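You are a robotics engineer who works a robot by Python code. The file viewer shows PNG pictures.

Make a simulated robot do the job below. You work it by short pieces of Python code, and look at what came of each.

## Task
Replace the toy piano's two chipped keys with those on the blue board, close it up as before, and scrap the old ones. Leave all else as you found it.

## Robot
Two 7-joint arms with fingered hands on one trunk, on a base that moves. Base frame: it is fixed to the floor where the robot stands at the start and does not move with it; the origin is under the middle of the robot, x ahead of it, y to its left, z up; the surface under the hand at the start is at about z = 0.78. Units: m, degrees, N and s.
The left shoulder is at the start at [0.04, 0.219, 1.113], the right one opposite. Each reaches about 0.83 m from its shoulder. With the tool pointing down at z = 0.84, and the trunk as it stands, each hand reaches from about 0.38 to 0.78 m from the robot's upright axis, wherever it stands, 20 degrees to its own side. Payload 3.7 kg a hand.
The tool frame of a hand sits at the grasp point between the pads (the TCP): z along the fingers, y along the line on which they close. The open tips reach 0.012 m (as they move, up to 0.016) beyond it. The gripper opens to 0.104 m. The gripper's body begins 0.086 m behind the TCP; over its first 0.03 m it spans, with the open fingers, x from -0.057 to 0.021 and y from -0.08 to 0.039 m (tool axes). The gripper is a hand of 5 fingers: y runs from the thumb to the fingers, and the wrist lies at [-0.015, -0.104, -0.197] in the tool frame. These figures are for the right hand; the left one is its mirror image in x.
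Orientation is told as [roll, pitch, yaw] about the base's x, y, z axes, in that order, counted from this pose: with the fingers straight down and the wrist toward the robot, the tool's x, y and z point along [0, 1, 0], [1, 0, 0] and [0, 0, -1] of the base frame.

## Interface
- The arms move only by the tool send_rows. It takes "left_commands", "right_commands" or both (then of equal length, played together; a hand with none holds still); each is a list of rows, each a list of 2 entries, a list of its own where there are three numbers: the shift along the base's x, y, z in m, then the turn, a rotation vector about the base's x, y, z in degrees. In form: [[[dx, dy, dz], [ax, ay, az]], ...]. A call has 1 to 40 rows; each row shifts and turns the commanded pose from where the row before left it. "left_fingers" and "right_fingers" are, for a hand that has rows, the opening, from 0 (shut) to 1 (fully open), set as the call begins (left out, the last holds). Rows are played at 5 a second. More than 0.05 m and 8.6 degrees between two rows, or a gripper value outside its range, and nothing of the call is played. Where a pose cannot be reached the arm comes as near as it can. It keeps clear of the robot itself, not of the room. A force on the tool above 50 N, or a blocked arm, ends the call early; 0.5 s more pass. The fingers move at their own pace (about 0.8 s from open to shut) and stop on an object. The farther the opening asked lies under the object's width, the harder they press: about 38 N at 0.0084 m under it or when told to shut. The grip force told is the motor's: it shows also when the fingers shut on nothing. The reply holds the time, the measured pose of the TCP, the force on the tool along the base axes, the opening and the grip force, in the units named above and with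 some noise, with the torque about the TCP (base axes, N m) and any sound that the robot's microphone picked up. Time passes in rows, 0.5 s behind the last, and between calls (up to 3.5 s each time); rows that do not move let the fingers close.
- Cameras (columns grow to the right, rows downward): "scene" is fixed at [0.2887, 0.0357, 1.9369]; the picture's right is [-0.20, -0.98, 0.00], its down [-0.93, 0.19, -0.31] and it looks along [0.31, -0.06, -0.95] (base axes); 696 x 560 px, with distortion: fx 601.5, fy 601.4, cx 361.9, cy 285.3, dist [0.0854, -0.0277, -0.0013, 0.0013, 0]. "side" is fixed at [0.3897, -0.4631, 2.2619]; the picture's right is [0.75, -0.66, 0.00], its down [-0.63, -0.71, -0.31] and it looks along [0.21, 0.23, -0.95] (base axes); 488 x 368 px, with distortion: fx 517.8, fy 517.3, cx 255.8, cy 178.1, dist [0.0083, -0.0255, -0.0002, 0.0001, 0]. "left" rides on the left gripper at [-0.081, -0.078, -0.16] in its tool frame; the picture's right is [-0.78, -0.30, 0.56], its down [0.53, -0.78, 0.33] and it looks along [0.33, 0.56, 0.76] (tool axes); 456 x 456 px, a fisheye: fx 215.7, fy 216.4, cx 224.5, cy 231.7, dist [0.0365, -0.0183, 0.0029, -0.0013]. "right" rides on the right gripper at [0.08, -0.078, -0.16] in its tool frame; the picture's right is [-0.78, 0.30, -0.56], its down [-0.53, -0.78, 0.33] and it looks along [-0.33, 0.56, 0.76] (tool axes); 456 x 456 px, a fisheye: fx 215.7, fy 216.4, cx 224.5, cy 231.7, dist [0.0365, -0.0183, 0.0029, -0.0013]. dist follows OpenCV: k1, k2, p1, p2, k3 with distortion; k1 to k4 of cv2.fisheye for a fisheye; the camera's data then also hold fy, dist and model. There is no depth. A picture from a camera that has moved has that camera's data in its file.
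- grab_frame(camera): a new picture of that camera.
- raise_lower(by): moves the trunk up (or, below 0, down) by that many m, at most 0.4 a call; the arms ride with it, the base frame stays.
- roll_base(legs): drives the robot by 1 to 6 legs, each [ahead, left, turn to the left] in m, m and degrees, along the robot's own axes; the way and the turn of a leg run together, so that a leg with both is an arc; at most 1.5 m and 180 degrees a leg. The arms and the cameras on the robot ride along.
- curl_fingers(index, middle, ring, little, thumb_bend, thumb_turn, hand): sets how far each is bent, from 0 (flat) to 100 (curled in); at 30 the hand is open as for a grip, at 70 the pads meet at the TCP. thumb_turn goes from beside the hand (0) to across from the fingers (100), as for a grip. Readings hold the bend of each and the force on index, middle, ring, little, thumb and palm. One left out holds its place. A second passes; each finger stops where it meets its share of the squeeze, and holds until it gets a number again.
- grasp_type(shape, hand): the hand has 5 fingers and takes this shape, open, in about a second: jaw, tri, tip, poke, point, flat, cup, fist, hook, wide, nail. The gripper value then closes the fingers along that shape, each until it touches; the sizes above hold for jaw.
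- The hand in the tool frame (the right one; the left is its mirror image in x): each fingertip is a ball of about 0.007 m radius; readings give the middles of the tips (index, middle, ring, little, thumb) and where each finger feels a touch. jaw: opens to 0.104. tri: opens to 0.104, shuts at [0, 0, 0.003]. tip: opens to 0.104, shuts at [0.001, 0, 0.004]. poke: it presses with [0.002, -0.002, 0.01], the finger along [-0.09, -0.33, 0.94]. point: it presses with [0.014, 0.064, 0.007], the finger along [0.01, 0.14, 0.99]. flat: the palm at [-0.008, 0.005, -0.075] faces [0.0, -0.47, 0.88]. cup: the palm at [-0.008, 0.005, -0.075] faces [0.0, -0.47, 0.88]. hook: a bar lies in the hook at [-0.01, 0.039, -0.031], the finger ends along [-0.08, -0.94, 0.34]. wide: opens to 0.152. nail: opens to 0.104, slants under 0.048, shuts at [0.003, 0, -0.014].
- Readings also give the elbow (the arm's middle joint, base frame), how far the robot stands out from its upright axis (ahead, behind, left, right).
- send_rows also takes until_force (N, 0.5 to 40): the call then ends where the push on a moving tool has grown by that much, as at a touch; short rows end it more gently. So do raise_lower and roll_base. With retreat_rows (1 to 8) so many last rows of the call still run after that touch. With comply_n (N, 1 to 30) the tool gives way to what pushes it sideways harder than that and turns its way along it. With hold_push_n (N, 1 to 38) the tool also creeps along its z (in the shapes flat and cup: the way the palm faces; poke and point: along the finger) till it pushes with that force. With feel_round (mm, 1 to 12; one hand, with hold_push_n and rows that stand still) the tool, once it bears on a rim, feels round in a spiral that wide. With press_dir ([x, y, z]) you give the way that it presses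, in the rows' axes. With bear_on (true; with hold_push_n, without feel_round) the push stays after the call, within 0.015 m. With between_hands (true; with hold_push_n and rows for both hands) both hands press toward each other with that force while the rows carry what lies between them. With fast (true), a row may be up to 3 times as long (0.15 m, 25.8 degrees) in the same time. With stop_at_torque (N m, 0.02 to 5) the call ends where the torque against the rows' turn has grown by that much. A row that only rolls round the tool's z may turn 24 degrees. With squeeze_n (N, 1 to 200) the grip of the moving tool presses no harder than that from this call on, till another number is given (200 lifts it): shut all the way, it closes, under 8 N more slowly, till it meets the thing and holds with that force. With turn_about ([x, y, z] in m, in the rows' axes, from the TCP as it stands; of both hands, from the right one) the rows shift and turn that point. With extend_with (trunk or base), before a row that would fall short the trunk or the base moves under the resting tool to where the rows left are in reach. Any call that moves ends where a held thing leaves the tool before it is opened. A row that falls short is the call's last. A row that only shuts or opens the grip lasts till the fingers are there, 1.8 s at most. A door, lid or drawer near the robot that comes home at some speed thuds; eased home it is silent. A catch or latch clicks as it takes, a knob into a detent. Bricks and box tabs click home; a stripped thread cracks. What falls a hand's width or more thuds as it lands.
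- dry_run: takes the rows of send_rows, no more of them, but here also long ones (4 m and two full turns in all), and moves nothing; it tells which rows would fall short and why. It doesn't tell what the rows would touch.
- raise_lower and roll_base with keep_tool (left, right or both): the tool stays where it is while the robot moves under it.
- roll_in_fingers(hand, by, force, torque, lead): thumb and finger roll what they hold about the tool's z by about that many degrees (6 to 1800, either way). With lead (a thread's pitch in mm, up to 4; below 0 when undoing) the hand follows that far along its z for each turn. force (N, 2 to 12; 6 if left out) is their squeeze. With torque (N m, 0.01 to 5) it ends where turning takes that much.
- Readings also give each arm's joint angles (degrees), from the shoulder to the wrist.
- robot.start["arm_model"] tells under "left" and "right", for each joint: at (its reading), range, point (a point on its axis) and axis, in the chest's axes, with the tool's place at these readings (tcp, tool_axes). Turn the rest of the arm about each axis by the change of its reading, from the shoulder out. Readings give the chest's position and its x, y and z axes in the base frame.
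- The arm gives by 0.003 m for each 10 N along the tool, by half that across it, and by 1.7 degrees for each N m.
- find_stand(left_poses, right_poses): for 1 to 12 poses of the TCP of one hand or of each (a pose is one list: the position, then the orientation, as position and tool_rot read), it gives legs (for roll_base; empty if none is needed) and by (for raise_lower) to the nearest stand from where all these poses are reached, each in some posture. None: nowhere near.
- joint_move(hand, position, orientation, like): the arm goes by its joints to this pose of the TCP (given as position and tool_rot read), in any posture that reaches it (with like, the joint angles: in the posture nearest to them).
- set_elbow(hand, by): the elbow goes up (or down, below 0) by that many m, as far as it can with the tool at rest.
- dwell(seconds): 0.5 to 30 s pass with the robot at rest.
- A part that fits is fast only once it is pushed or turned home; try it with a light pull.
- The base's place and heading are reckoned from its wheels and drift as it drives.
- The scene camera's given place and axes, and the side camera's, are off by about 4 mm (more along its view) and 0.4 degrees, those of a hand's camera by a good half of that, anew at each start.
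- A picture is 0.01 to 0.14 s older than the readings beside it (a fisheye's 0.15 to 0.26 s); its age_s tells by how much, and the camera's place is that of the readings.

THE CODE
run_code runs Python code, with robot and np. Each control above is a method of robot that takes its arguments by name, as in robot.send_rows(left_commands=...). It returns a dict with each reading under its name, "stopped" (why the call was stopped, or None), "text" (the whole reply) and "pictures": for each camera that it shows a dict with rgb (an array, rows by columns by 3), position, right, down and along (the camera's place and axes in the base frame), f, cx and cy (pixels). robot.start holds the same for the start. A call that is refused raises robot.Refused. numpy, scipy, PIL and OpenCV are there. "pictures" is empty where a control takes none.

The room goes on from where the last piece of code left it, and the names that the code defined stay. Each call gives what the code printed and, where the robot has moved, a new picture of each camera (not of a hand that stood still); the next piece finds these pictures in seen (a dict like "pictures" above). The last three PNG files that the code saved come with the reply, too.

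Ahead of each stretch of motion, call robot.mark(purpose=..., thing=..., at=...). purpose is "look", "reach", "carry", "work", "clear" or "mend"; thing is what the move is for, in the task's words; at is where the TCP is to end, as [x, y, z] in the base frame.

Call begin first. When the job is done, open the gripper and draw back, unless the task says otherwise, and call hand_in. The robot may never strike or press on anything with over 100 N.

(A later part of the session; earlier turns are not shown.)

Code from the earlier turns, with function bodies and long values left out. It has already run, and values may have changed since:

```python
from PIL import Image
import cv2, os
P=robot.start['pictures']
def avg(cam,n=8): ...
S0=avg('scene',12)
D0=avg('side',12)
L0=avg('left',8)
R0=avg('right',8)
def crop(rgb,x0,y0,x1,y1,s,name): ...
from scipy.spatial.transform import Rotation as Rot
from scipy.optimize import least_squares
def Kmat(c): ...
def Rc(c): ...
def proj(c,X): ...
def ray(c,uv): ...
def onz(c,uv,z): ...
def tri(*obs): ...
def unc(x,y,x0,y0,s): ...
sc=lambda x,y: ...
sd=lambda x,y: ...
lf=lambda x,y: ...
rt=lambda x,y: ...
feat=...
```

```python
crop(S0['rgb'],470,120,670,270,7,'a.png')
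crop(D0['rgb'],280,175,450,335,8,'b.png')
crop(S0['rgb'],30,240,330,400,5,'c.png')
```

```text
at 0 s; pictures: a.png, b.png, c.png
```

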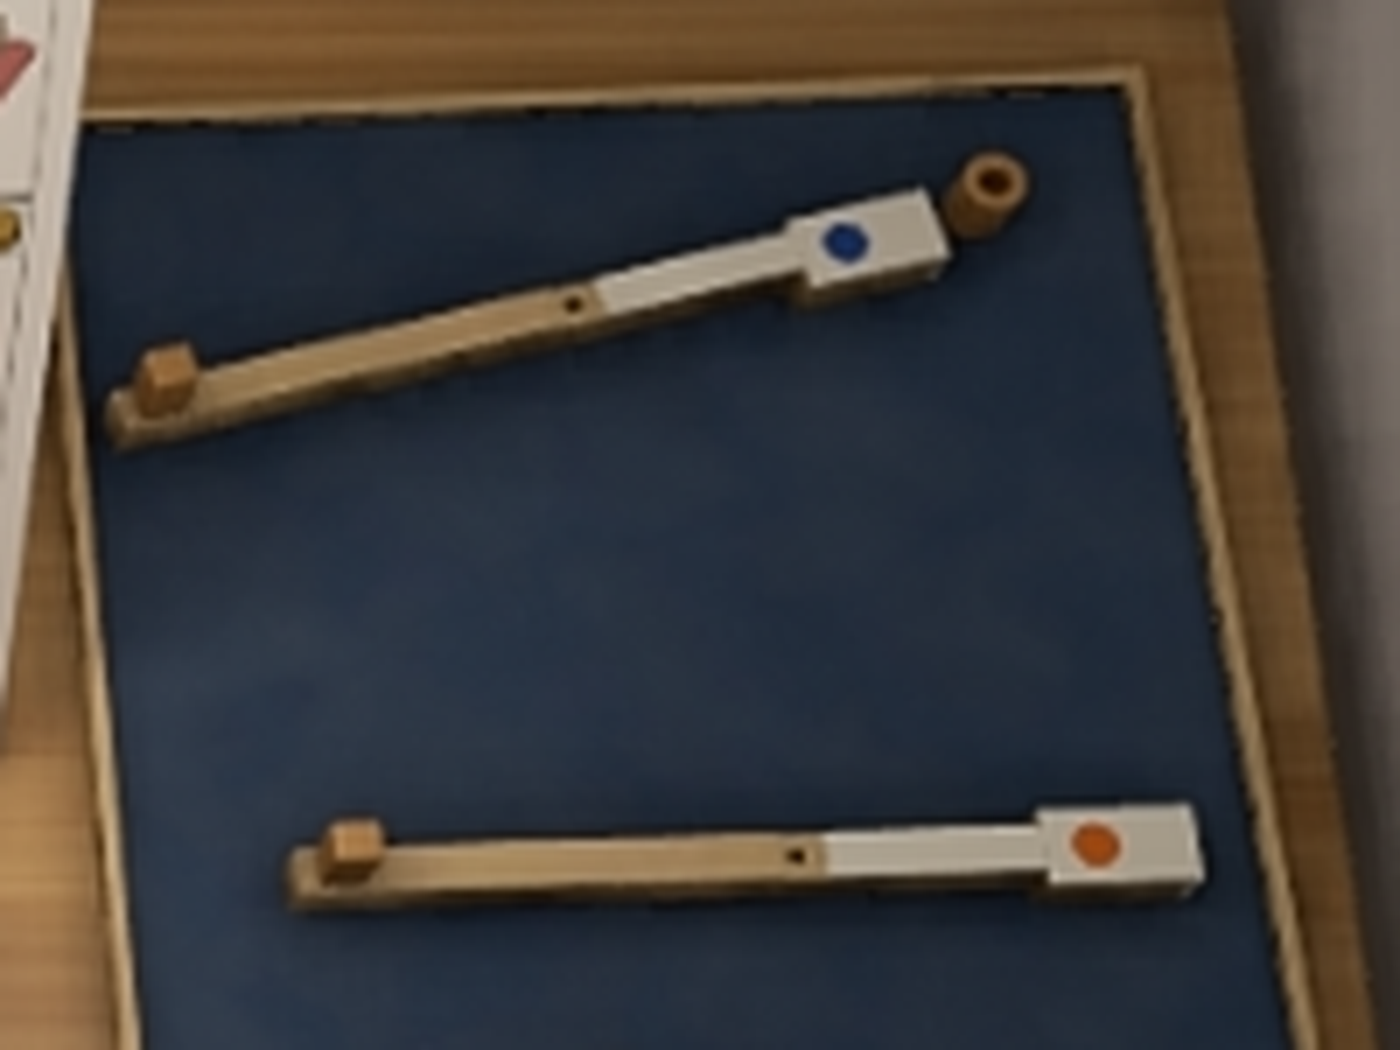

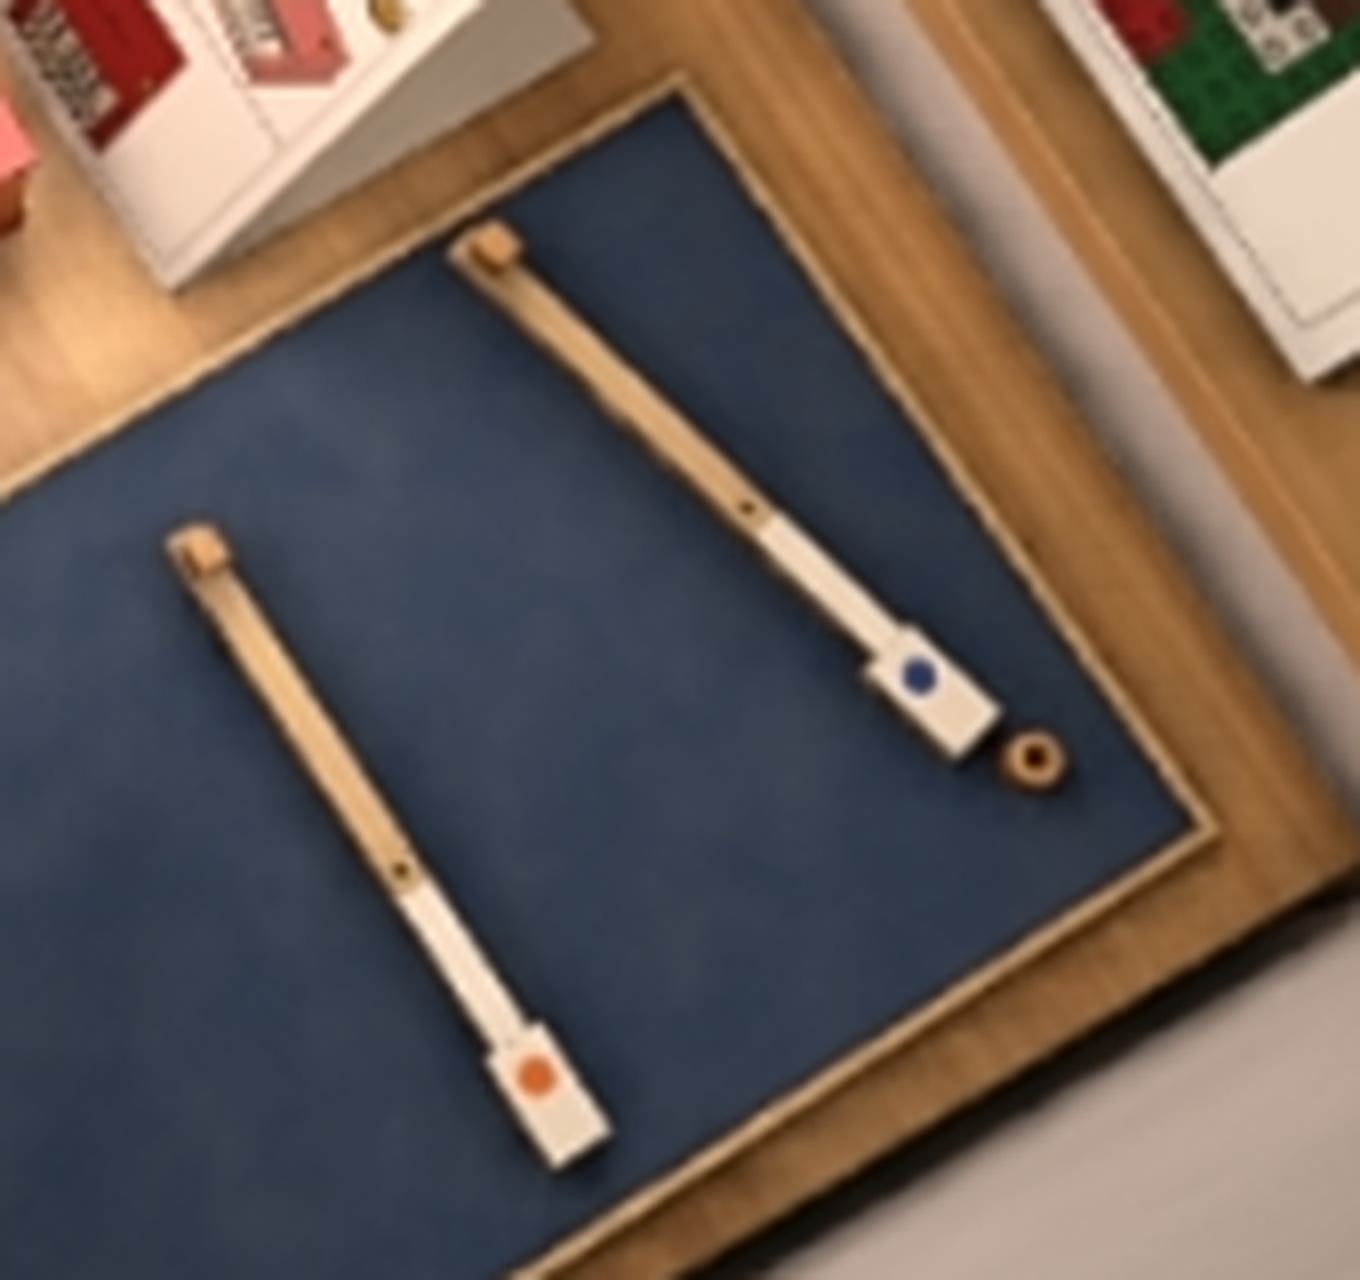

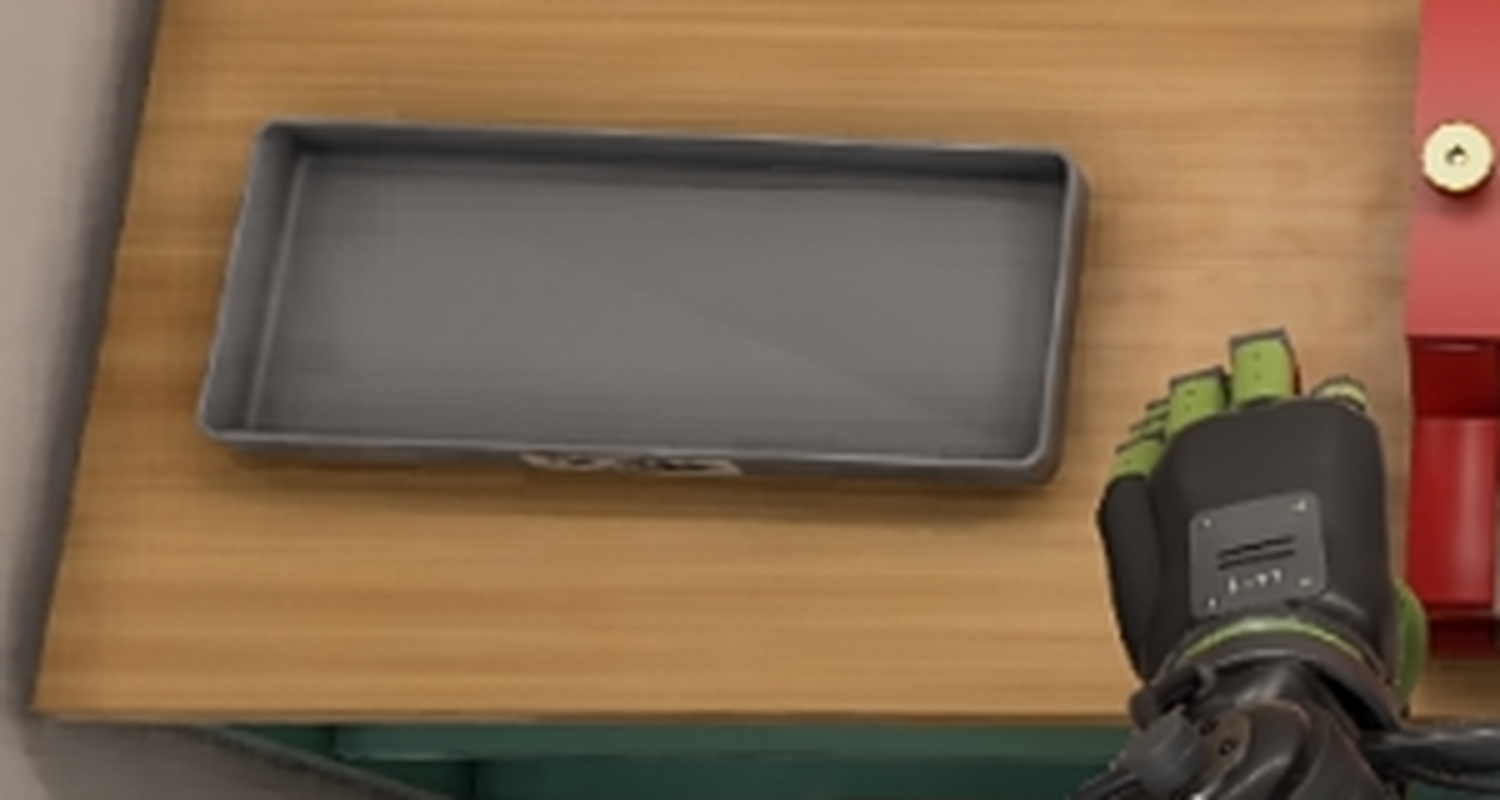

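```python
VIEWS={'S0':('scene',S0),'D0':('side',D0),'L0':('left',L0),'R0':('right',R0)}
OBS={}
def ob(name,view,uv): OBS.setdefault(name,{})[view]=np.array(uv,float)
for k,f in feat.items():
    for v,fn,p in zip(['S0','D0','L0','R0'],[sc,sd,lf,rt],f): ob(k,v,fn(*p))
s2=lambda x,y:unc(x,y,470,120,7); d2=lambda x,y:unc(x,y,280,175,8); s3=lambda x,y:unc(x,y,235,80,5)
for k,a,b in [('tube',(995,180),(1035,757)),('nbDot',(846,242),(919,677)),('nbHole',(573,304),(748,508)),('nbHam',(169,364),(497,243)),
              ('noDot',(1095,845),(536,1076)),('noHole',(795,856),(401,870)),('noHam',(356,840),(208,548)),('boardBR',(1141,68),(1219,829))]:
    ob(k,'S0',s2(*a)); ob(k,'D0',d2(*b))
ob('noHam','L0',lf(1029,436)); ob('nbHam','L0',lf(845,335)); ob('noHam','R0',rt(870,828)); ob('nbHam','R0',rt(923,664))
for k,a,b,c,d in [('cardTL',(38,54),(817,99),(56,403),(645,31)),('cardTR',(1266,23),(1080,467),(641,50),(1097,411))]:
    ob(k,'S0',s3(*a)); ob(k,'D0',sd(*b)); ob(k,'L0',lf(*c)); ob(k,'R0',rt(*d))
ob('cardBL','S0',s3(152,760)); ob('cardBL','D0',sd(689,303)); ob('cardBL','L0',lf(322,762)); ob('cardBL','R0',rt(390,354))
ob('cardBR','S0',s3(1171,738)); ob('cardBR','D0',d2(172,290)); ob('cardBR','R0',rt(780,717))
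ob('boardFL','S0',unc(106,988,470,120,4)); ob('boardFL','L0',lf(1199,848)); ob('boardFL','R0',rt(560,1077))
CORR={k:np.zeros(6) for k in ['scene','side','left','right']}
def corrected(c,x):
    d=dict(c); R=Rc(c); R2=Rot.from_rotvec(x[3:]).as_matrix()@R
    d['position']=np.array(c['position'])+R.T@x[:3]; d['right'],d['down'],d['along']=R2; return d
PTS={}
def bundle(verbose=True,extra=None,sig=0.4):
    names=[k for k in OBS if len(OBS[k])>=2]; cams=list(CORR); hv=[v for v in VIEWS if VIEWS[v][0] in('left','right')]
    X0=[tri(*[(corrected(VIEWS[v][1],CORR[VIEWS[v][0]]),uv) for v,uv in OBS[k].items()])[0] for k in names]
    x0=np.r_[np.concatenate([CORR[c] for c in cams]),np.zeros(6*len(hv)),np.ravel(X0)]
    n0=24+6*len(hv)
    def unpack(x):
        C={c:x[6*i:6*i+6] for i,c in enumerate(cams)}; H={v:x[24+6*i:30+6*i] for i,v in enumerate(hv)}
        V={v:corrected(VIEWS[v][1],C[VIEWS[v][0]]+H.get(v,0)) for v in VIEWS}
        return C,H,V,dict(zip(names,x[n0:].reshape(-1,3)))
    def f(x):
        C,H,V,X=unpack(x); r=[]
        for v in VIEWS:
            ks=[k for k in names if v in OBS[k]]
            if ks: r.append(((proj(V[v],[X[k] for k in ks])-np.array([OBS[k][v] for k in ks]))/sig).ravel())
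        for c in cams:
            s=np.array([.003,.003,.006,.005,.005,.005])*(1 if c in('scene','side') else .6); r.append(C[c]/s)
        for v in hv: r.append(H[v]/np.array([.0004]*3+[.001]*3))
        if extra: r.append(np.array(extra(X)))
        return np.concatenate(r)
    s=least_squares(f,x0,x_scale=1e-3,loss='soft_l1',f_scale=2.0)
    C,H,V,X=unpack(s.x); CORR.update(C); PTS.update(X); global CV; CV=V
    if verbose:
        for c in cams: print(c,np.round(C[c][:3]*1e3,1),np.round(np.degrees(C[c][3:]),2))
        for k in names: print(k,X[k],{v:tuple(np.round(proj(V[v],X[k])[0]-uv,1).tolist()) for v,uv in OBS[k].items()})
def ex(X):
    r=[(X['lidFL'][2]-X[k][2])/.0005 for k in['lidFR','lidBL','lidBR']]+[(X['nutL'][2]-X['nutR'][2])/.0005]+[(X['red'][2]-X[k][2])/.0005 for k in['pink','blue','green']]
    r+=[(X['noHam'][2]-X['nbHam'][2])/.0005,(X['noDot'][2]-X['nbDot'][2])/.0005,(X['noHole'][2]-X['nbHole'][2])/.0005,(X['boardFL'][2]-X['boardBR'][2])/.001,(X['cardTL'][2]-X['cardTR'][2])/.001]
    return r
bundle(extra=ex)
```

```text
scene [ 1.1  0.9 11. ] [-0.01  0.59 -0.32]
side [ 0.5 -0.9 -2.7] [ 0.12 -0.04  0.12]
left [-0.4  1.2  4. ] [ 0.21 -0.15  0.14]
right [ 1.6  0.  -2.6] [ 0.15 -0.12 -0.09]
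nutL [0.6724 0.0459 0.8875] {'S0': (-0.1, -0.3), 'D0': (-0.1, -0.1), 'L0': (0.2, 0.2), 'R0': (-0.0, 0.2)}
nutR [ 0.6217 -0.1728  0.8874] {'S0': (0.0, -0.0), 'D0': (-0.1, 0.1), 'L0': (0.2, -0.1), 'R0': (-0.1, -0.3)}
lidFL [0.6136 0.0759 0.8726] {'S0': (0.2, -0.3), 'D0': (-0.3, 0.5), 'L0': (-0.2, -0.1), 'R0': (-0.4, -0.1)}
lidFR [ 0.5546 -0.1752  0.8724] {'S0': (-0.1, 0.3), 'D0': (-0.1, 0.0), 'L0': (0.3, -0.2), 'R0': (0.2, -0.6)}
lidBL [0.7779 0.0393 0.8728] {'S0': (0.0, 0.0), 'D0': (0.4, -0.3), 'L0': (0.2, 0.0), 'R0': (-0.4, 0.2)}
lidBR [ 0.7201 -0.212   0.8729] {'S0': (-0.8, -0.0), 'D0': (0.3, 0.7), 'L0': (-0.2, 0.0), 'R0': (0.2, 0.5)}
red [0.5419 0.0452 0.8254] {'S0': (-0.2, -0.1), 'D0': (-0.0, 0.1), 'L0': (-0.0, 0.0), 'R0': (0.0, 0.2)}
pink [ 0.505  -0.1152  0.8254] {'S0': (-0.1, 0.0), 'D0': (-0.0, -0.0), 'L0': (0.2, -0.1), 'R0': (-0.1, -0.0)}
blue [ 0.5156 -0.0694  0.8255] {'S0': (-0.0, 0.0), 'D0': (-0.1, -0.1), 'L0': (-0.0, -0.0), 'R0': (0.1, 0.1)}
green [ 0.5261 -0.0237  0.8254] {'S0': (-0.1, 0.1), 'D0': (-0.3, 0.1), 'L0': (-0.0, -0.1), 'R0': (0.3, -0.1)}
standTL [ 0.6704 -0.0244  0.9502] {'S0': (0.5, 1.1), 'D0': (0.5, -0.9), 'L0': (-0.1, 0.5), 'R0': (0.6, -0.5)}
standTR [ 0.6519 -0.1124  0.9487] {'S0': (0.9, 0.5), 'D0': (0.2, -2.4), 'L0': (-0.6, -0.1), 'R0': (-0.2, 0.4)}
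tube [ 0.8506 -0.5936  0.8053] {'S0': (0.0, 0.1), 'D0': (0.0, -0.1)}
nbDot [ 0.8419 -0.5475  0.8017] {'S0': (0.0, 0.1), 'D0': (0.1, -0.1)}
nbHole [ 0.8401 -0.4649  0.8005] {'S0': (0.0, 0.1), 'D0': (0.1, -0.1)}
nbHam [ 0.8355 -0.3371  0.8211] {'S0': (-0.1, 0.3), 'D0': (0.2, -0.1), 'L0': (-0.4, -0.3), 'R0': (0.1, 0.4)}
noDot [ 0.6435 -0.5556  0.8017] {'S0': (0.0, -0.0), 'D0': (-0.0, -0.0)}
noHole [ 0.6578 -0.4747  0.8004] {'S0': (0.0, 0.0), 'D0': (0.0, -0.1)}
noHam [ 0.6808 -0.3487  0.8211] {'S0': (-0.2, 0.0), 'D0': (-0.1, -0.1), 'L0': (-0.1, 0.0), 'R0': (0.5, 0.4)}
boardBR [ 0.8855 -0.6556  0.7897] {'S0': (-0.0, 0.1), 'D0': (0.1, 0.0)}
cardTL [0.9643 0.1177 1.0441] {'S0': (-0.1, -0.2), 'D0': (-0.2, 0.0), 'L0': (0.5, 0.2), 'R0': (-0.0, -0.1)}
cardTR [ 0.8897 -0.2949  1.0437] {'S0': (-0.3, -0.3), 'D0': (-0.1, 0.5), 'L0': (0.4, -0.3), 'R0': (-0.1, -0.3)}
cardBL [0.8187 0.1445 0.7832] {'S0': (0.1, -0.4), 'D0': (0.0, 0.5), 'L0': (-0.2, 0.3), 'R0': (-0.2, -0.1)}
cardBR [ 0.7429 -0.2671  0.7838] {'S0': (-0.3, -0.4), 'D0': (-0.4, 0.2), 'R0': (0.2, 0.3)}
boardFL [ 0.4516 -0.245   0.7896] {'S0': (0.7, -0.3), 'L0': (-0.0, 0.1), 'R0': (-0.7, -0.2)}
at 0 s; pictures: none, as the robot has not moved
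```

```python
S,D,L,R=CV['S0'],CV['D0'],CV['L0'],CV['R0']
for uv in [(36.5,382),(300,385),(480,388),(84,112),(648,114)]: print('table',uv,onz(S,uv,0.782))
s4=lambda x,y:unc(x,y,30,240,5)
for uv in [(260,120),(1078,150),(1048,470),(197,435)]: print('tray',onz(S,s4(*uv),0.815))
print(tri((S,s4(262,124)),(D,sd(469,79))),tri((S,s4(1045,465)),(D,sd(487,366))))
print('plateBL',tri((S,sc(410,340)),(L,lf(581,658)),(R,rt(459,469))))
print('plateBR',tri((S,sc(708,346)),(L,lf(753,574)),(R,rt(565,577))))
crop(S0['rgb'],280,370,696,560,3.5,'a.png')
crop(L0['rgb'],270,110,350,180,14,'b.png')
crop(R0['rgb'],100,110,170,175,14,'c.png')
AM=robot.start['arm_model']
R0m=np.array([[0,1,0],[1,0,0],[0,0,-1.]]).T
def Rtool(rpy): return Rot.from_euler('xyz',rpy,degrees=True).as_matrix()@R0m
def rpy_of(Rm): return Rot.from_matrix(Rm@R0m.T).as_euler('xyz',degrees=True)
def fk(h,q):
    m=AM[h]; Rm=np.eye(3); t=np.zeros(3); pts=[]
    for i in range(7):
        p=np.array(m['point'][i]); a=np.array(m['axis'][i]); a=a/np.linalg.norm(a)
        pts.append(Rm@p+t)
        Ri=Rot.from_rotvec(a*np.radians(q[i]-m['at'][i])).as_matrix()
        t=t+Rm@(p-Ri@p); Rm=Rm@Ri
    return Rm@np.array(m['tcp'])+t, Rm@np.array(m['tool_axes']).T, pts
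def ik(h,pos,rpy,base=(0,0,0),cz=1.113,q0=None):
    Rb=Rot.from_euler('z',base[2],degrees=True).as_matrix()
    p=Rb.T@(np.array(pos)-np.array([base[0],base[1],cz]))-np.array([0.003,-0.001,0]); Rt=Rb.T@Rtool(rpy)
    rg=np.array(AM[h]['range']); q0=np.array(AM[h]['at'] if q0 is None else q0,float)
    def f(q):
        a,b,_=fk(h,q); return np.r_[(a-p)*1000,Rot.from_matrix(b@Rt.T).as_rotvec()*200,(q-q0)*0.003]
    s=least_squares(f,np.clip(q0,rg[:,0]+3,rg[:,1]-3),bounds=(rg[:,0]+2,rg[:,1]-2),max_nfev=60)
    return np.round(np.linalg.norm(s.fun[:6]),1),np.round(s.x)
print(robot.find_stand(right_poses=[[[0.8355,-0.3371,0.815],[0,0,92]]]))
```

```text
table (36.5, 382) [0.5996 0.6083 0.782 ]
table (300, 385) [0.4923 0.1269 0.782 ]
table (480, 388) [ 0.4193 -0.2049  0.782 ]
table (84, 112) [1.1747 0.4862 0.782 ]
table (648, 114) [ 0.918  -0.7032  0.782 ]
tray [0.8069 0.5007 0.815 ]
tray [0.7311 0.1919 0.815 ]
tray [0.6055 0.2208 0.815 ]
tray [0.684  0.5305 0.815 ]
(array([0.8121, 0.5065, 0.7987]), [array([0.2, 0.2]), array([ 0. , -0.3])]) (array([0.6139, 0.2254, 0.7929]), [array([0., 0.]), array([ 0. , -0.1])])
plateBL (array([ 0.6634, -0.0227,  0.9002]), [array([ 0.5, -0.6]), array([-0.1,  0.1]), array([-0.7,  0.1])])
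plateBR (array([ 0.6421, -0.1086,  0.9048]), [array([-0.2, -0.7]), array([0.9, 0.4]), array([-0.4, -0.4])])
Traceback (most recent call last):
  File "code6", line 32, in <module>
    print(robot.find_stand(right_poses=[[[0.8355,-0.3371,0.815],[0,0,92]]]))
          ~~~~~~~~~~~~~~~~^^^^^^^^^^^^^^^^^^^^^^^^^^^^^^^^^^^^^^^^^^^^^^^^^
Refused: a pose must be a list of 6 entries
at 0 s; pictures: a.png, b.png, c.png
```

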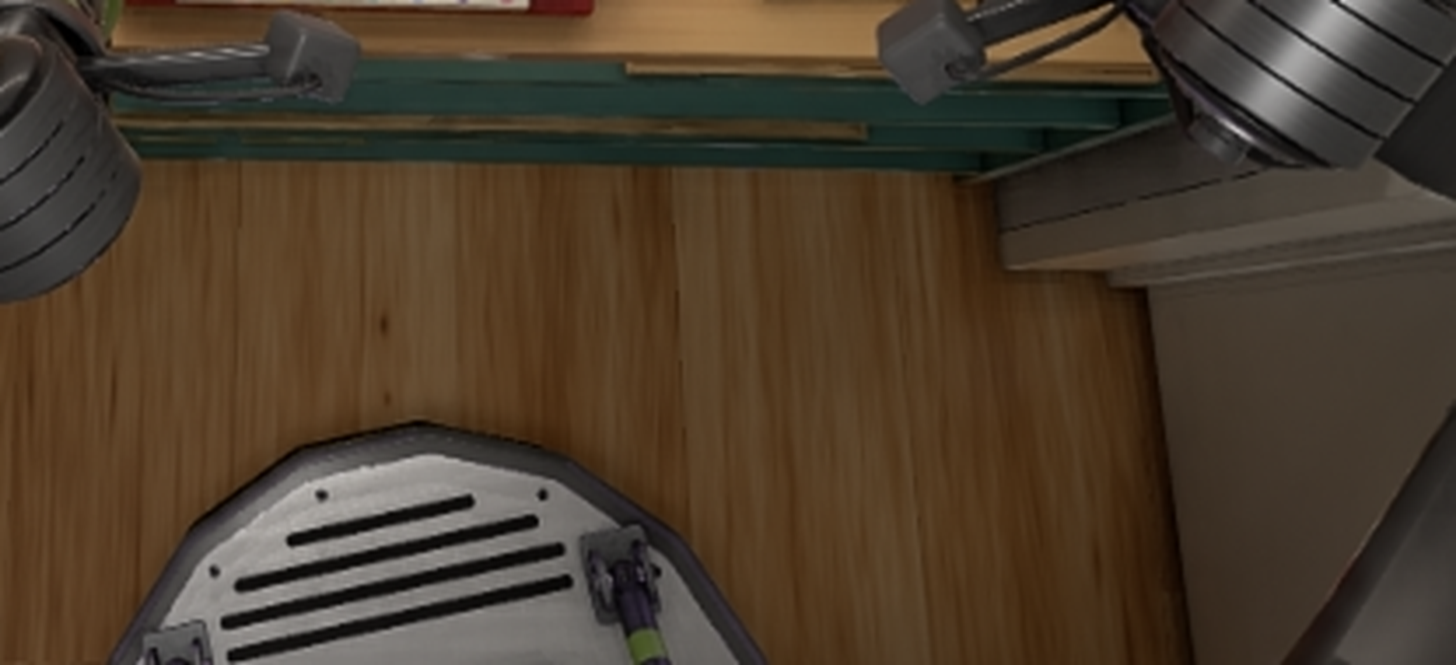

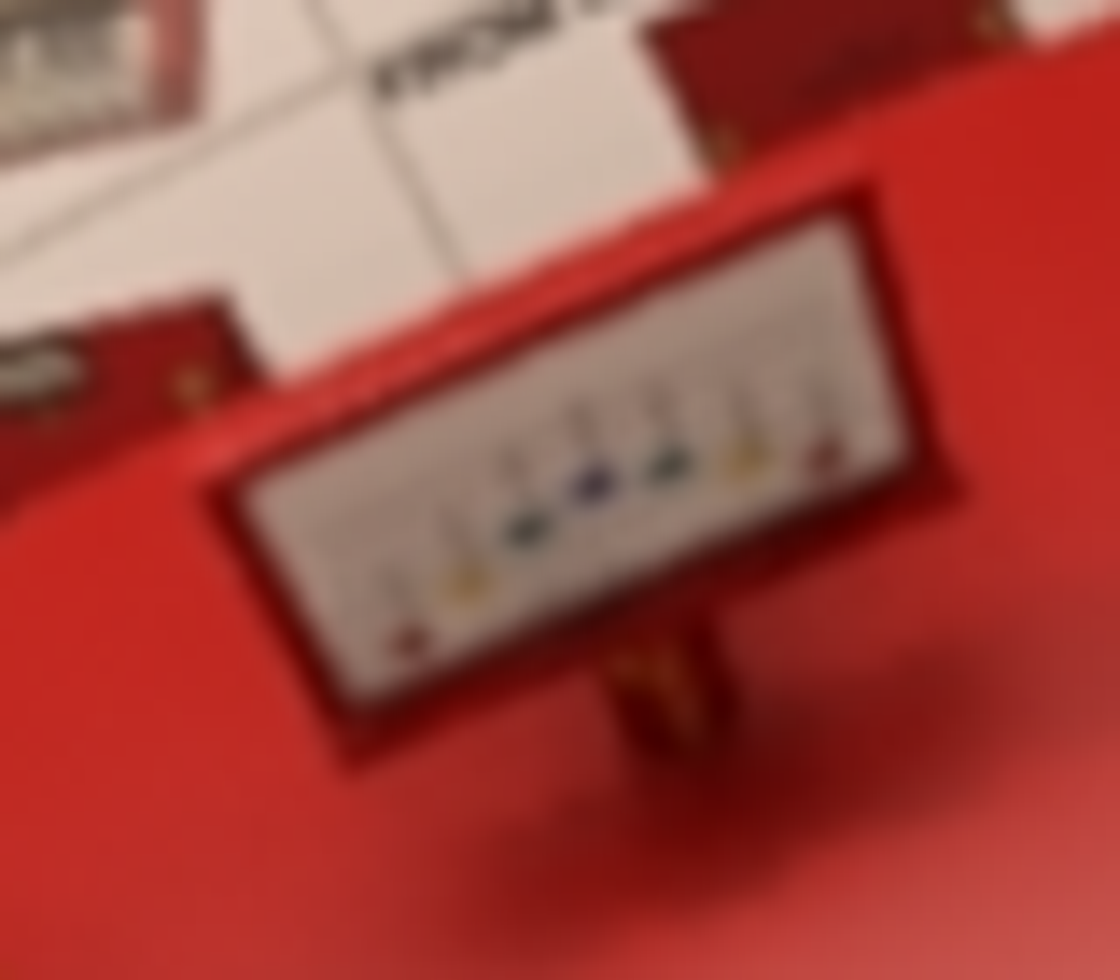

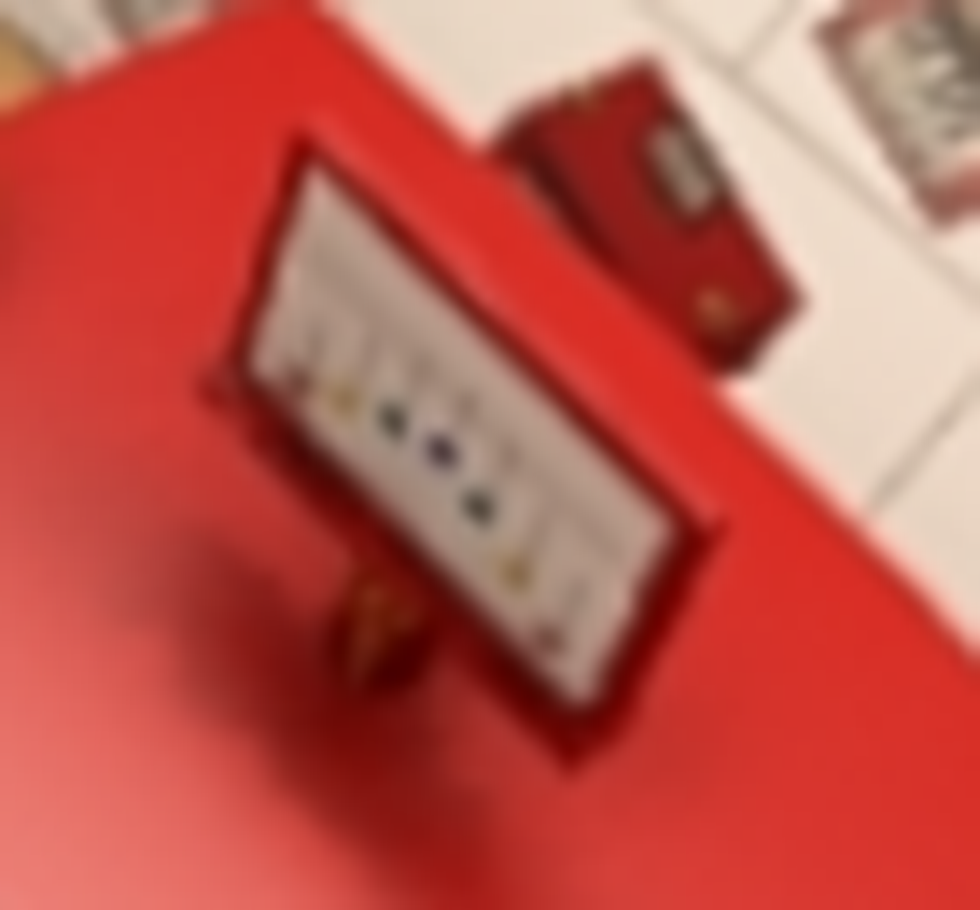

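```python
s5=lambda x,y:unc(x,y,280,370,3.5)
yawT=-12.4
def tab(X): 
    c,s=np.cos(np.radians(yawT)),np.sin(np.radians(yawT)); return np.array([c*X[0]+s*X[1],-s*X[0]+c*X[1],X[2]])
for n,uv,z in [('cab floor',(420,162),0),('cab floor r',(980,172),0),('post',(1003,266),0),('post2',(1110,285),0),('wall',(1146,290),0),('wall',(1194,660),0),('base front .2',(420,422),.2),('base front .3',(420,422),.3),('base r',(690,550),.25),('base l',(190,528),.25),('handle',(630,70),.7),('handle',(860,132),.35)]:
    X=onz(S,s5(*uv),z); print(n,X,tab(X))
for uv in [(36.5,382),(480,388),(84,112),(648,114)]: print('table',tab(onz(S,uv,0.782)))
for uv in [(165,416),(122,555)]: print('leftwall',tab(onz(S,uv,0)))
print(robot.find_stand(right_poses=[[0.8355,-0.3371,0.815,0,0,92]]))
print(robot.find_stand(right_poses=[[0.8355,-0.3371,0.815,0,0,92],[0.72,-0.117,0.84,0,0,-13],[0.741,-0.025,0.84,0,0,-13],[0.6808,-0.3487,0.815,0,0,80]],left_poses=[[0.741,-0.025,0.84,0,0,-13],[0.66,0.25,0.82,0,0,-103]]))
crop(D0['rgb'],0,220,330,368,4.5,'a.png')
crop(R0['rgb'],0,250,380,456,4,'b.png')
```

```text
cab floor [ 0.4721 -0.1002  0.    ] [0.4826 0.0035 0.    ]
cab floor r [ 0.3683 -0.5825  0.    ] [ 0.4848 -0.4899  0.    ]
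post [ 0.2882 -0.5771  0.    ] [ 0.4054 -0.5018  0.    ]
post2 [ 0.2562 -0.6613  0.    ] [ 0.3922 -0.5908  0.    ]
wall [ 0.2466 -0.6897  0.    ] [ 0.389  -0.6206  0.    ]
wall [-0.0344 -0.6294  0.    ] [ 0.1015 -0.6221  0.    ]
base front .2 [ 0.263  -0.0432  0.2   ] [0.2661 0.0143 0.2   ]
base front .3 [ 0.2646 -0.0387  0.3   ] [0.2668 0.019  0.3   ]
base r [ 0.1413 -0.2145  0.25  ] [ 0.184  -0.1792  0.25  ]
base l [0.2263 0.1409 0.25  ] [0.1907 0.1862 0.25  ]
handle [ 0.4332 -0.1813  0.7   ] [ 0.4621 -0.084   0.7   ]
handle [ 0.3979 -0.3948  0.35  ] [ 0.4734 -0.3002  0.35  ]
table [0.455  0.7229 0.782 ]
table [ 0.4535 -0.1101  0.782 ]
table [1.0429 0.7271 0.782 ]
table [ 1.0476 -0.4896  0.782 ]
leftwall [0.4735 0.7376 0.    ]
leftwall [0.0818 0.809  0.    ]
{'stopped': None, 'text': 'legs: [[0.15, -0.15, 0.0], [0.0, 0.0, 60.0]]\nby: -0.1', 'legs': [[0.15, -0.15, 0.0], [0.0, 0.0, 60.0]], 'by': -0.1, 'pictures': {}}
{'stopped': None, 'text': 'legs: None\nby: None', 'legs': None, 'by': None, 'pictures': {}}
at 0 s; pictures: scene, side, a.png, b.png
```

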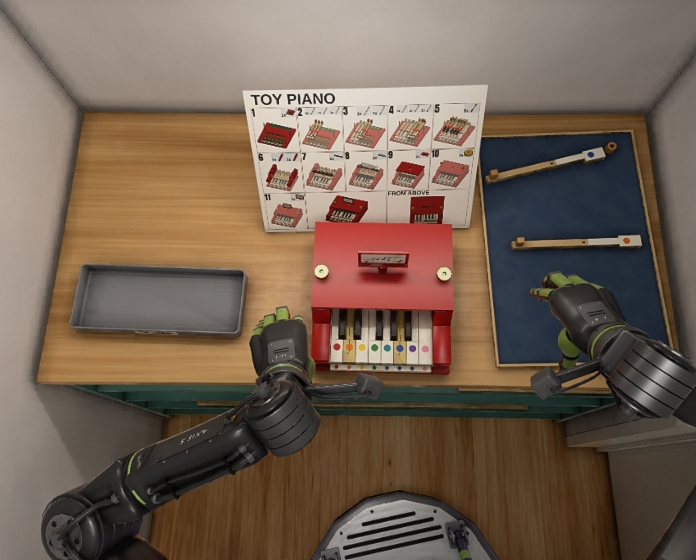

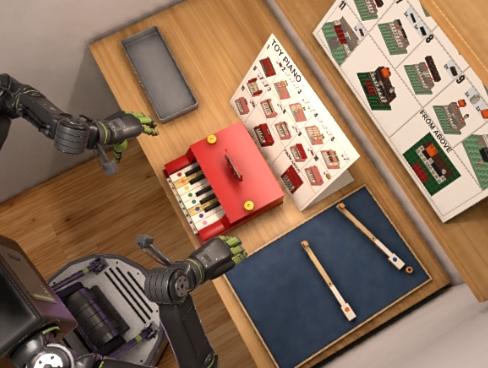

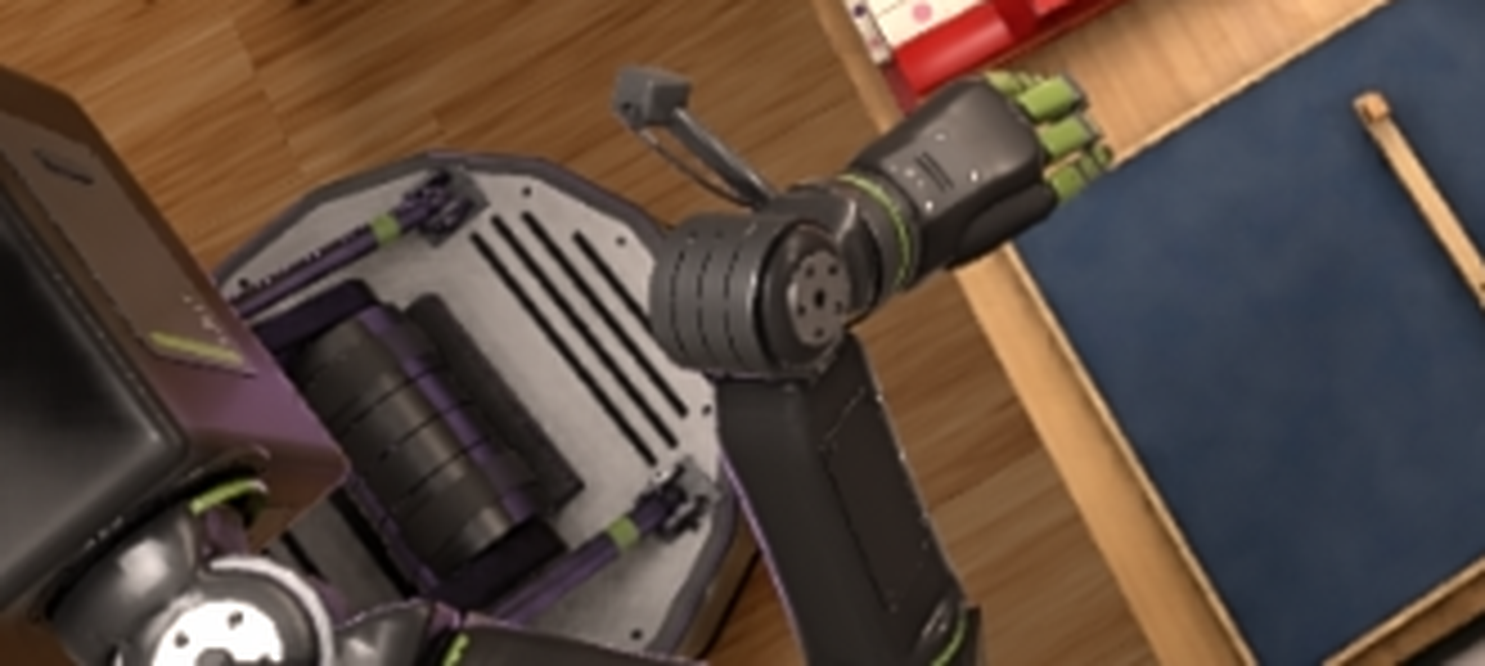

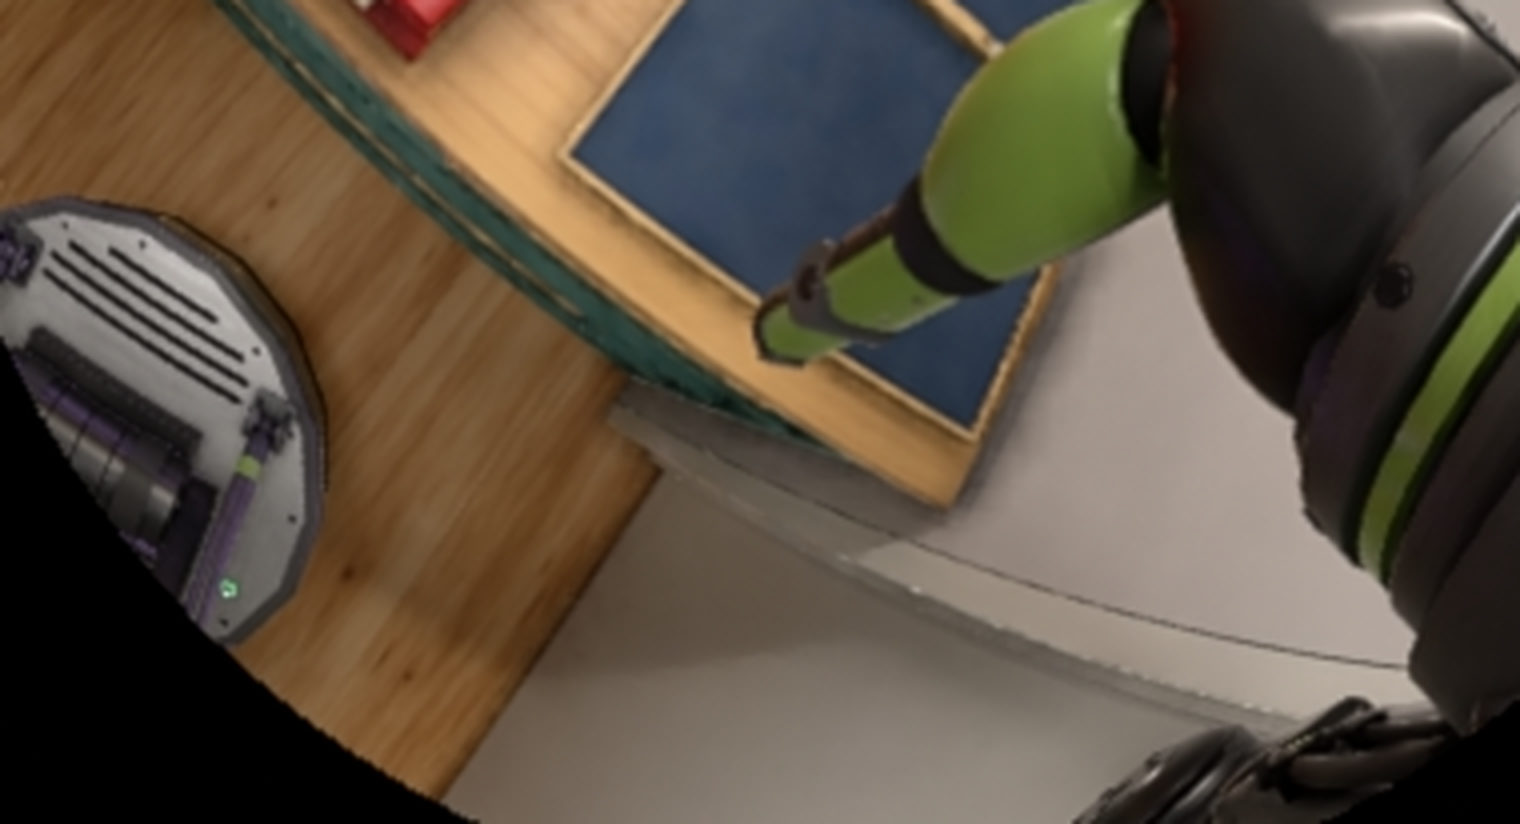

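```python
def untab(u,v):
    c,s=np.cos(np.radians(yawT)),np.sin(np.radians(yawT)); return np.array([c*u-s*v,s*u+c*v])
def tilt_rpy(yaw,roll,pitch=0):
    return (Rot.from_euler('z',yaw,degrees=True)*Rot.from_euler('x',roll,degrees=True)*Rot.from_euler('y',pitch,degrees=True)).as_euler('xyz',degrees=True)
def chk(h,pos,rpy,b,cz):
    e,q=ik(h,pos,rpy,b,cz); pts=fk(h,q)[2]
    Rb=Rot.from_euler('z',b[2],degrees=True).as_matrix(); el=Rb@pts[3]+np.array([b[0],b[1],cz])
    return e,q.astype(int).tolist(),np.round(tab(el),2).tolist(),round(float(np.linalg.norm(pts[5]-pts[1])),3)
poses=[('right','nutR',[0.622,-0.173,0.882],[0,0,10]),('left','nutL',[0.672,0.046,0.882],[0,0,-30]),
('right','lid',[0.664,-0.067,0.885],[0,0,-13]),('right','lidpark',[*untab(0.60,-0.29),0.81],[0,0,-13]),
('left','oldO',[0.741,-0.025,0.84],[0,0,-13]),('left','oldB',[0.72,-0.117,0.84],[0,0,-13]),('left','tray',[*untab(0.61,0.39),0.82],[0,0,-102]),
('right','newO',[0.681,-0.349,0.815],tilt_rpy(80,0)),('right','newB0',[0.8355,-0.337,0.815],tilt_rpy(92,0)),('right','newB25',[0.8355,-0.337,0.815],tilt_rpy(92,-25)),
('right','putO',[0.741,-0.025,0.84],tilt_rpy(-13,0)),('right','putB25',[0.72,-0.117,0.84],tilt_rpy(-13,-25)),
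('right','newBmid',[0.838,-0.44,0.80],[0,0,2]),('right','putBmid',[0.62,-0.093,0.825],[0,0,-103])]
for (u,v,hd,cz) in [(0.145,0.0,0,1.113),(0.145,-0.03,15,1.08)]:
    b=(*untab(u,v),hd); print('stand',b,cz)
    for h,n,p,r in poses: print('  ',n,chk(h,p,r,b,cz))
print(robot.dry_run(right_commands=[[[0.18,0.087,-0.2],[0,0,10]]])['text'])
```

```text
stand (np.float64(0.14161748035845434), np.float64(-0.031136622439224163), 0) 1.113
   nutR (np.float64(0.0), [71, 47, -75, 119, -132, 78, -119], [0.49, -0.37, 1.04], 0.345)
   nutL (np.float64(0.0), [72, 36, -73, 102, 57, -68, 35], [0.35, 0.44, 1.04], 0.415)
   lid (np.float64(0.0), [77, 20, -80, 100, -139, 97, -94], [0.54, -0.23, 1.05], 0.423)
   lidpark (np.float64(0.0), [49, 91, -74, 129, -143, 53, -108], [0.31, -0.51, 1.11], 0.3)
   oldO (np.float64(0.0), [74, 16, -80, 78, 45, -68, 52], [0.41, 0.35, 1.03], 0.499)
   oldB (np.float64(0.0), [75, 3, -82, 71, 43, -71, 59], [0.44, 0.29, 1.03], 0.52)
   tray (np.float64(0.0), [67, 39, -61, 52, 104, -92, -93], [0.33, 0.46, 1.02], 0.566)
   newO (np.float64(117.6), [108, 56, -145, 101, -129, 4, -170], [0.46, -0.42, 1.16], 0.419)
   newB0 (np.float64(80.9), [79, 21, -145, 4, -162, -78, -118], [0.54, -0.24, 1.04], 0.611)
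   newB25 (np.float64(18.9), [79, 20, -145, 4, -162, -72, -133], [0.54, -0.24, 1.04], 0.611)
   putO (np.float64(0.0), [72, 7, -76, 72, -147, 86, -104], [0.53, -0.16, 1.02], 0.517)
   putB25 (np.float64(0.0), [77, 9, -87, 74, -144, 99, -113], [0.54, -0.17, 1.04], 0.512)
   newBmid (np.float64(18.7), [82, 40, -103, 44, -90, 35, -170], [0.52, -0.34, 1.07], 0.581)
   putBmid (np.float64(0.0), [86, 2, -103, 69, -95, 113, -11], [0.54, -0.13, 1.09], 0.526)
stand (np.float64(0.13517542054344245), np.float64(-0.0604367907892492), 15) 1.08
   nutR (np.float64(0.0), [57, 59, -52, 130, -131, 91, -117], [0.54, -0.37, 1.0], 0.295)
   nutL (np.float64(0.0), [77, 18, -71, 86, 64, -68, 20], [0.31, 0.39, 1.02], 0.474)
   lid (np.float64(0.0), [73, 32, -69, 109, -139, 109, -91], [0.59, -0.22, 1.01], 0.387)
   lidpark (np.float64(0.0), [65, 114, -91, 140, -143, 52, -102], [0.33, -0.52, 1.13], 0.247)
   oldO (np.float64(0.0), [78, -2, -78, 61, 52, -64, 37], [0.37, 0.3, 1.02], 0.546)
   oldB (np.float64(0.0), [79, -14, -81, 55, 49, -65, 45], [0.39, 0.23, 1.03], 0.56)
   tray (np.float64(12.4), [84, 6, -91, 8, 124, -98, -115], [0.35, 0.34, 1.05], 0.611)
   newO (np.float64(127.4), [119, 77, -145, 114, -125, 27, -170], [0.49, -0.44, 1.11], 0.366)
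   newB0 (np.float64(54.5), [81, 36, -145, 4, -162, -88, -114], [0.59, -0.25, 1.02], 0.611)
   newB25 (np.float64(28.4), [81, 36, -145, 4, -162, -82, -129], [0.59, -0.25, 1.02], 0.611)
   putO (np.float64(0.0), [71, 22, -70, 86, -146, 96, -100], [0.58, -0.16, 0.99], 0.474)
   putB25 (np.float64(0.0), [73, 25, -75, 87, -148, 113, -112], [0.59, -0.18, 1.0], 0.47)
   newBmid (np.float64(0.0), [61, 63, -59, 61, -109, 51, -170], [0.53, -0.38, 1.01], 0.546)
   putBmid (np.float64(0.0), [93, 18, -105, 82, -85, 113, 1], [0.59, -0.14, 1.09], 0.487)
every row is in reach
right fingertips at the last pose, as now bent (base frame): [[0.676, -0.157, 0.897], [0.68, -0.173, 0.896], [0.682, -0.19, 0.9], [0.683, -0.205, 0.919], [0.561, -0.183, 0.898]]
at 0 s; pictures: scene, side
```

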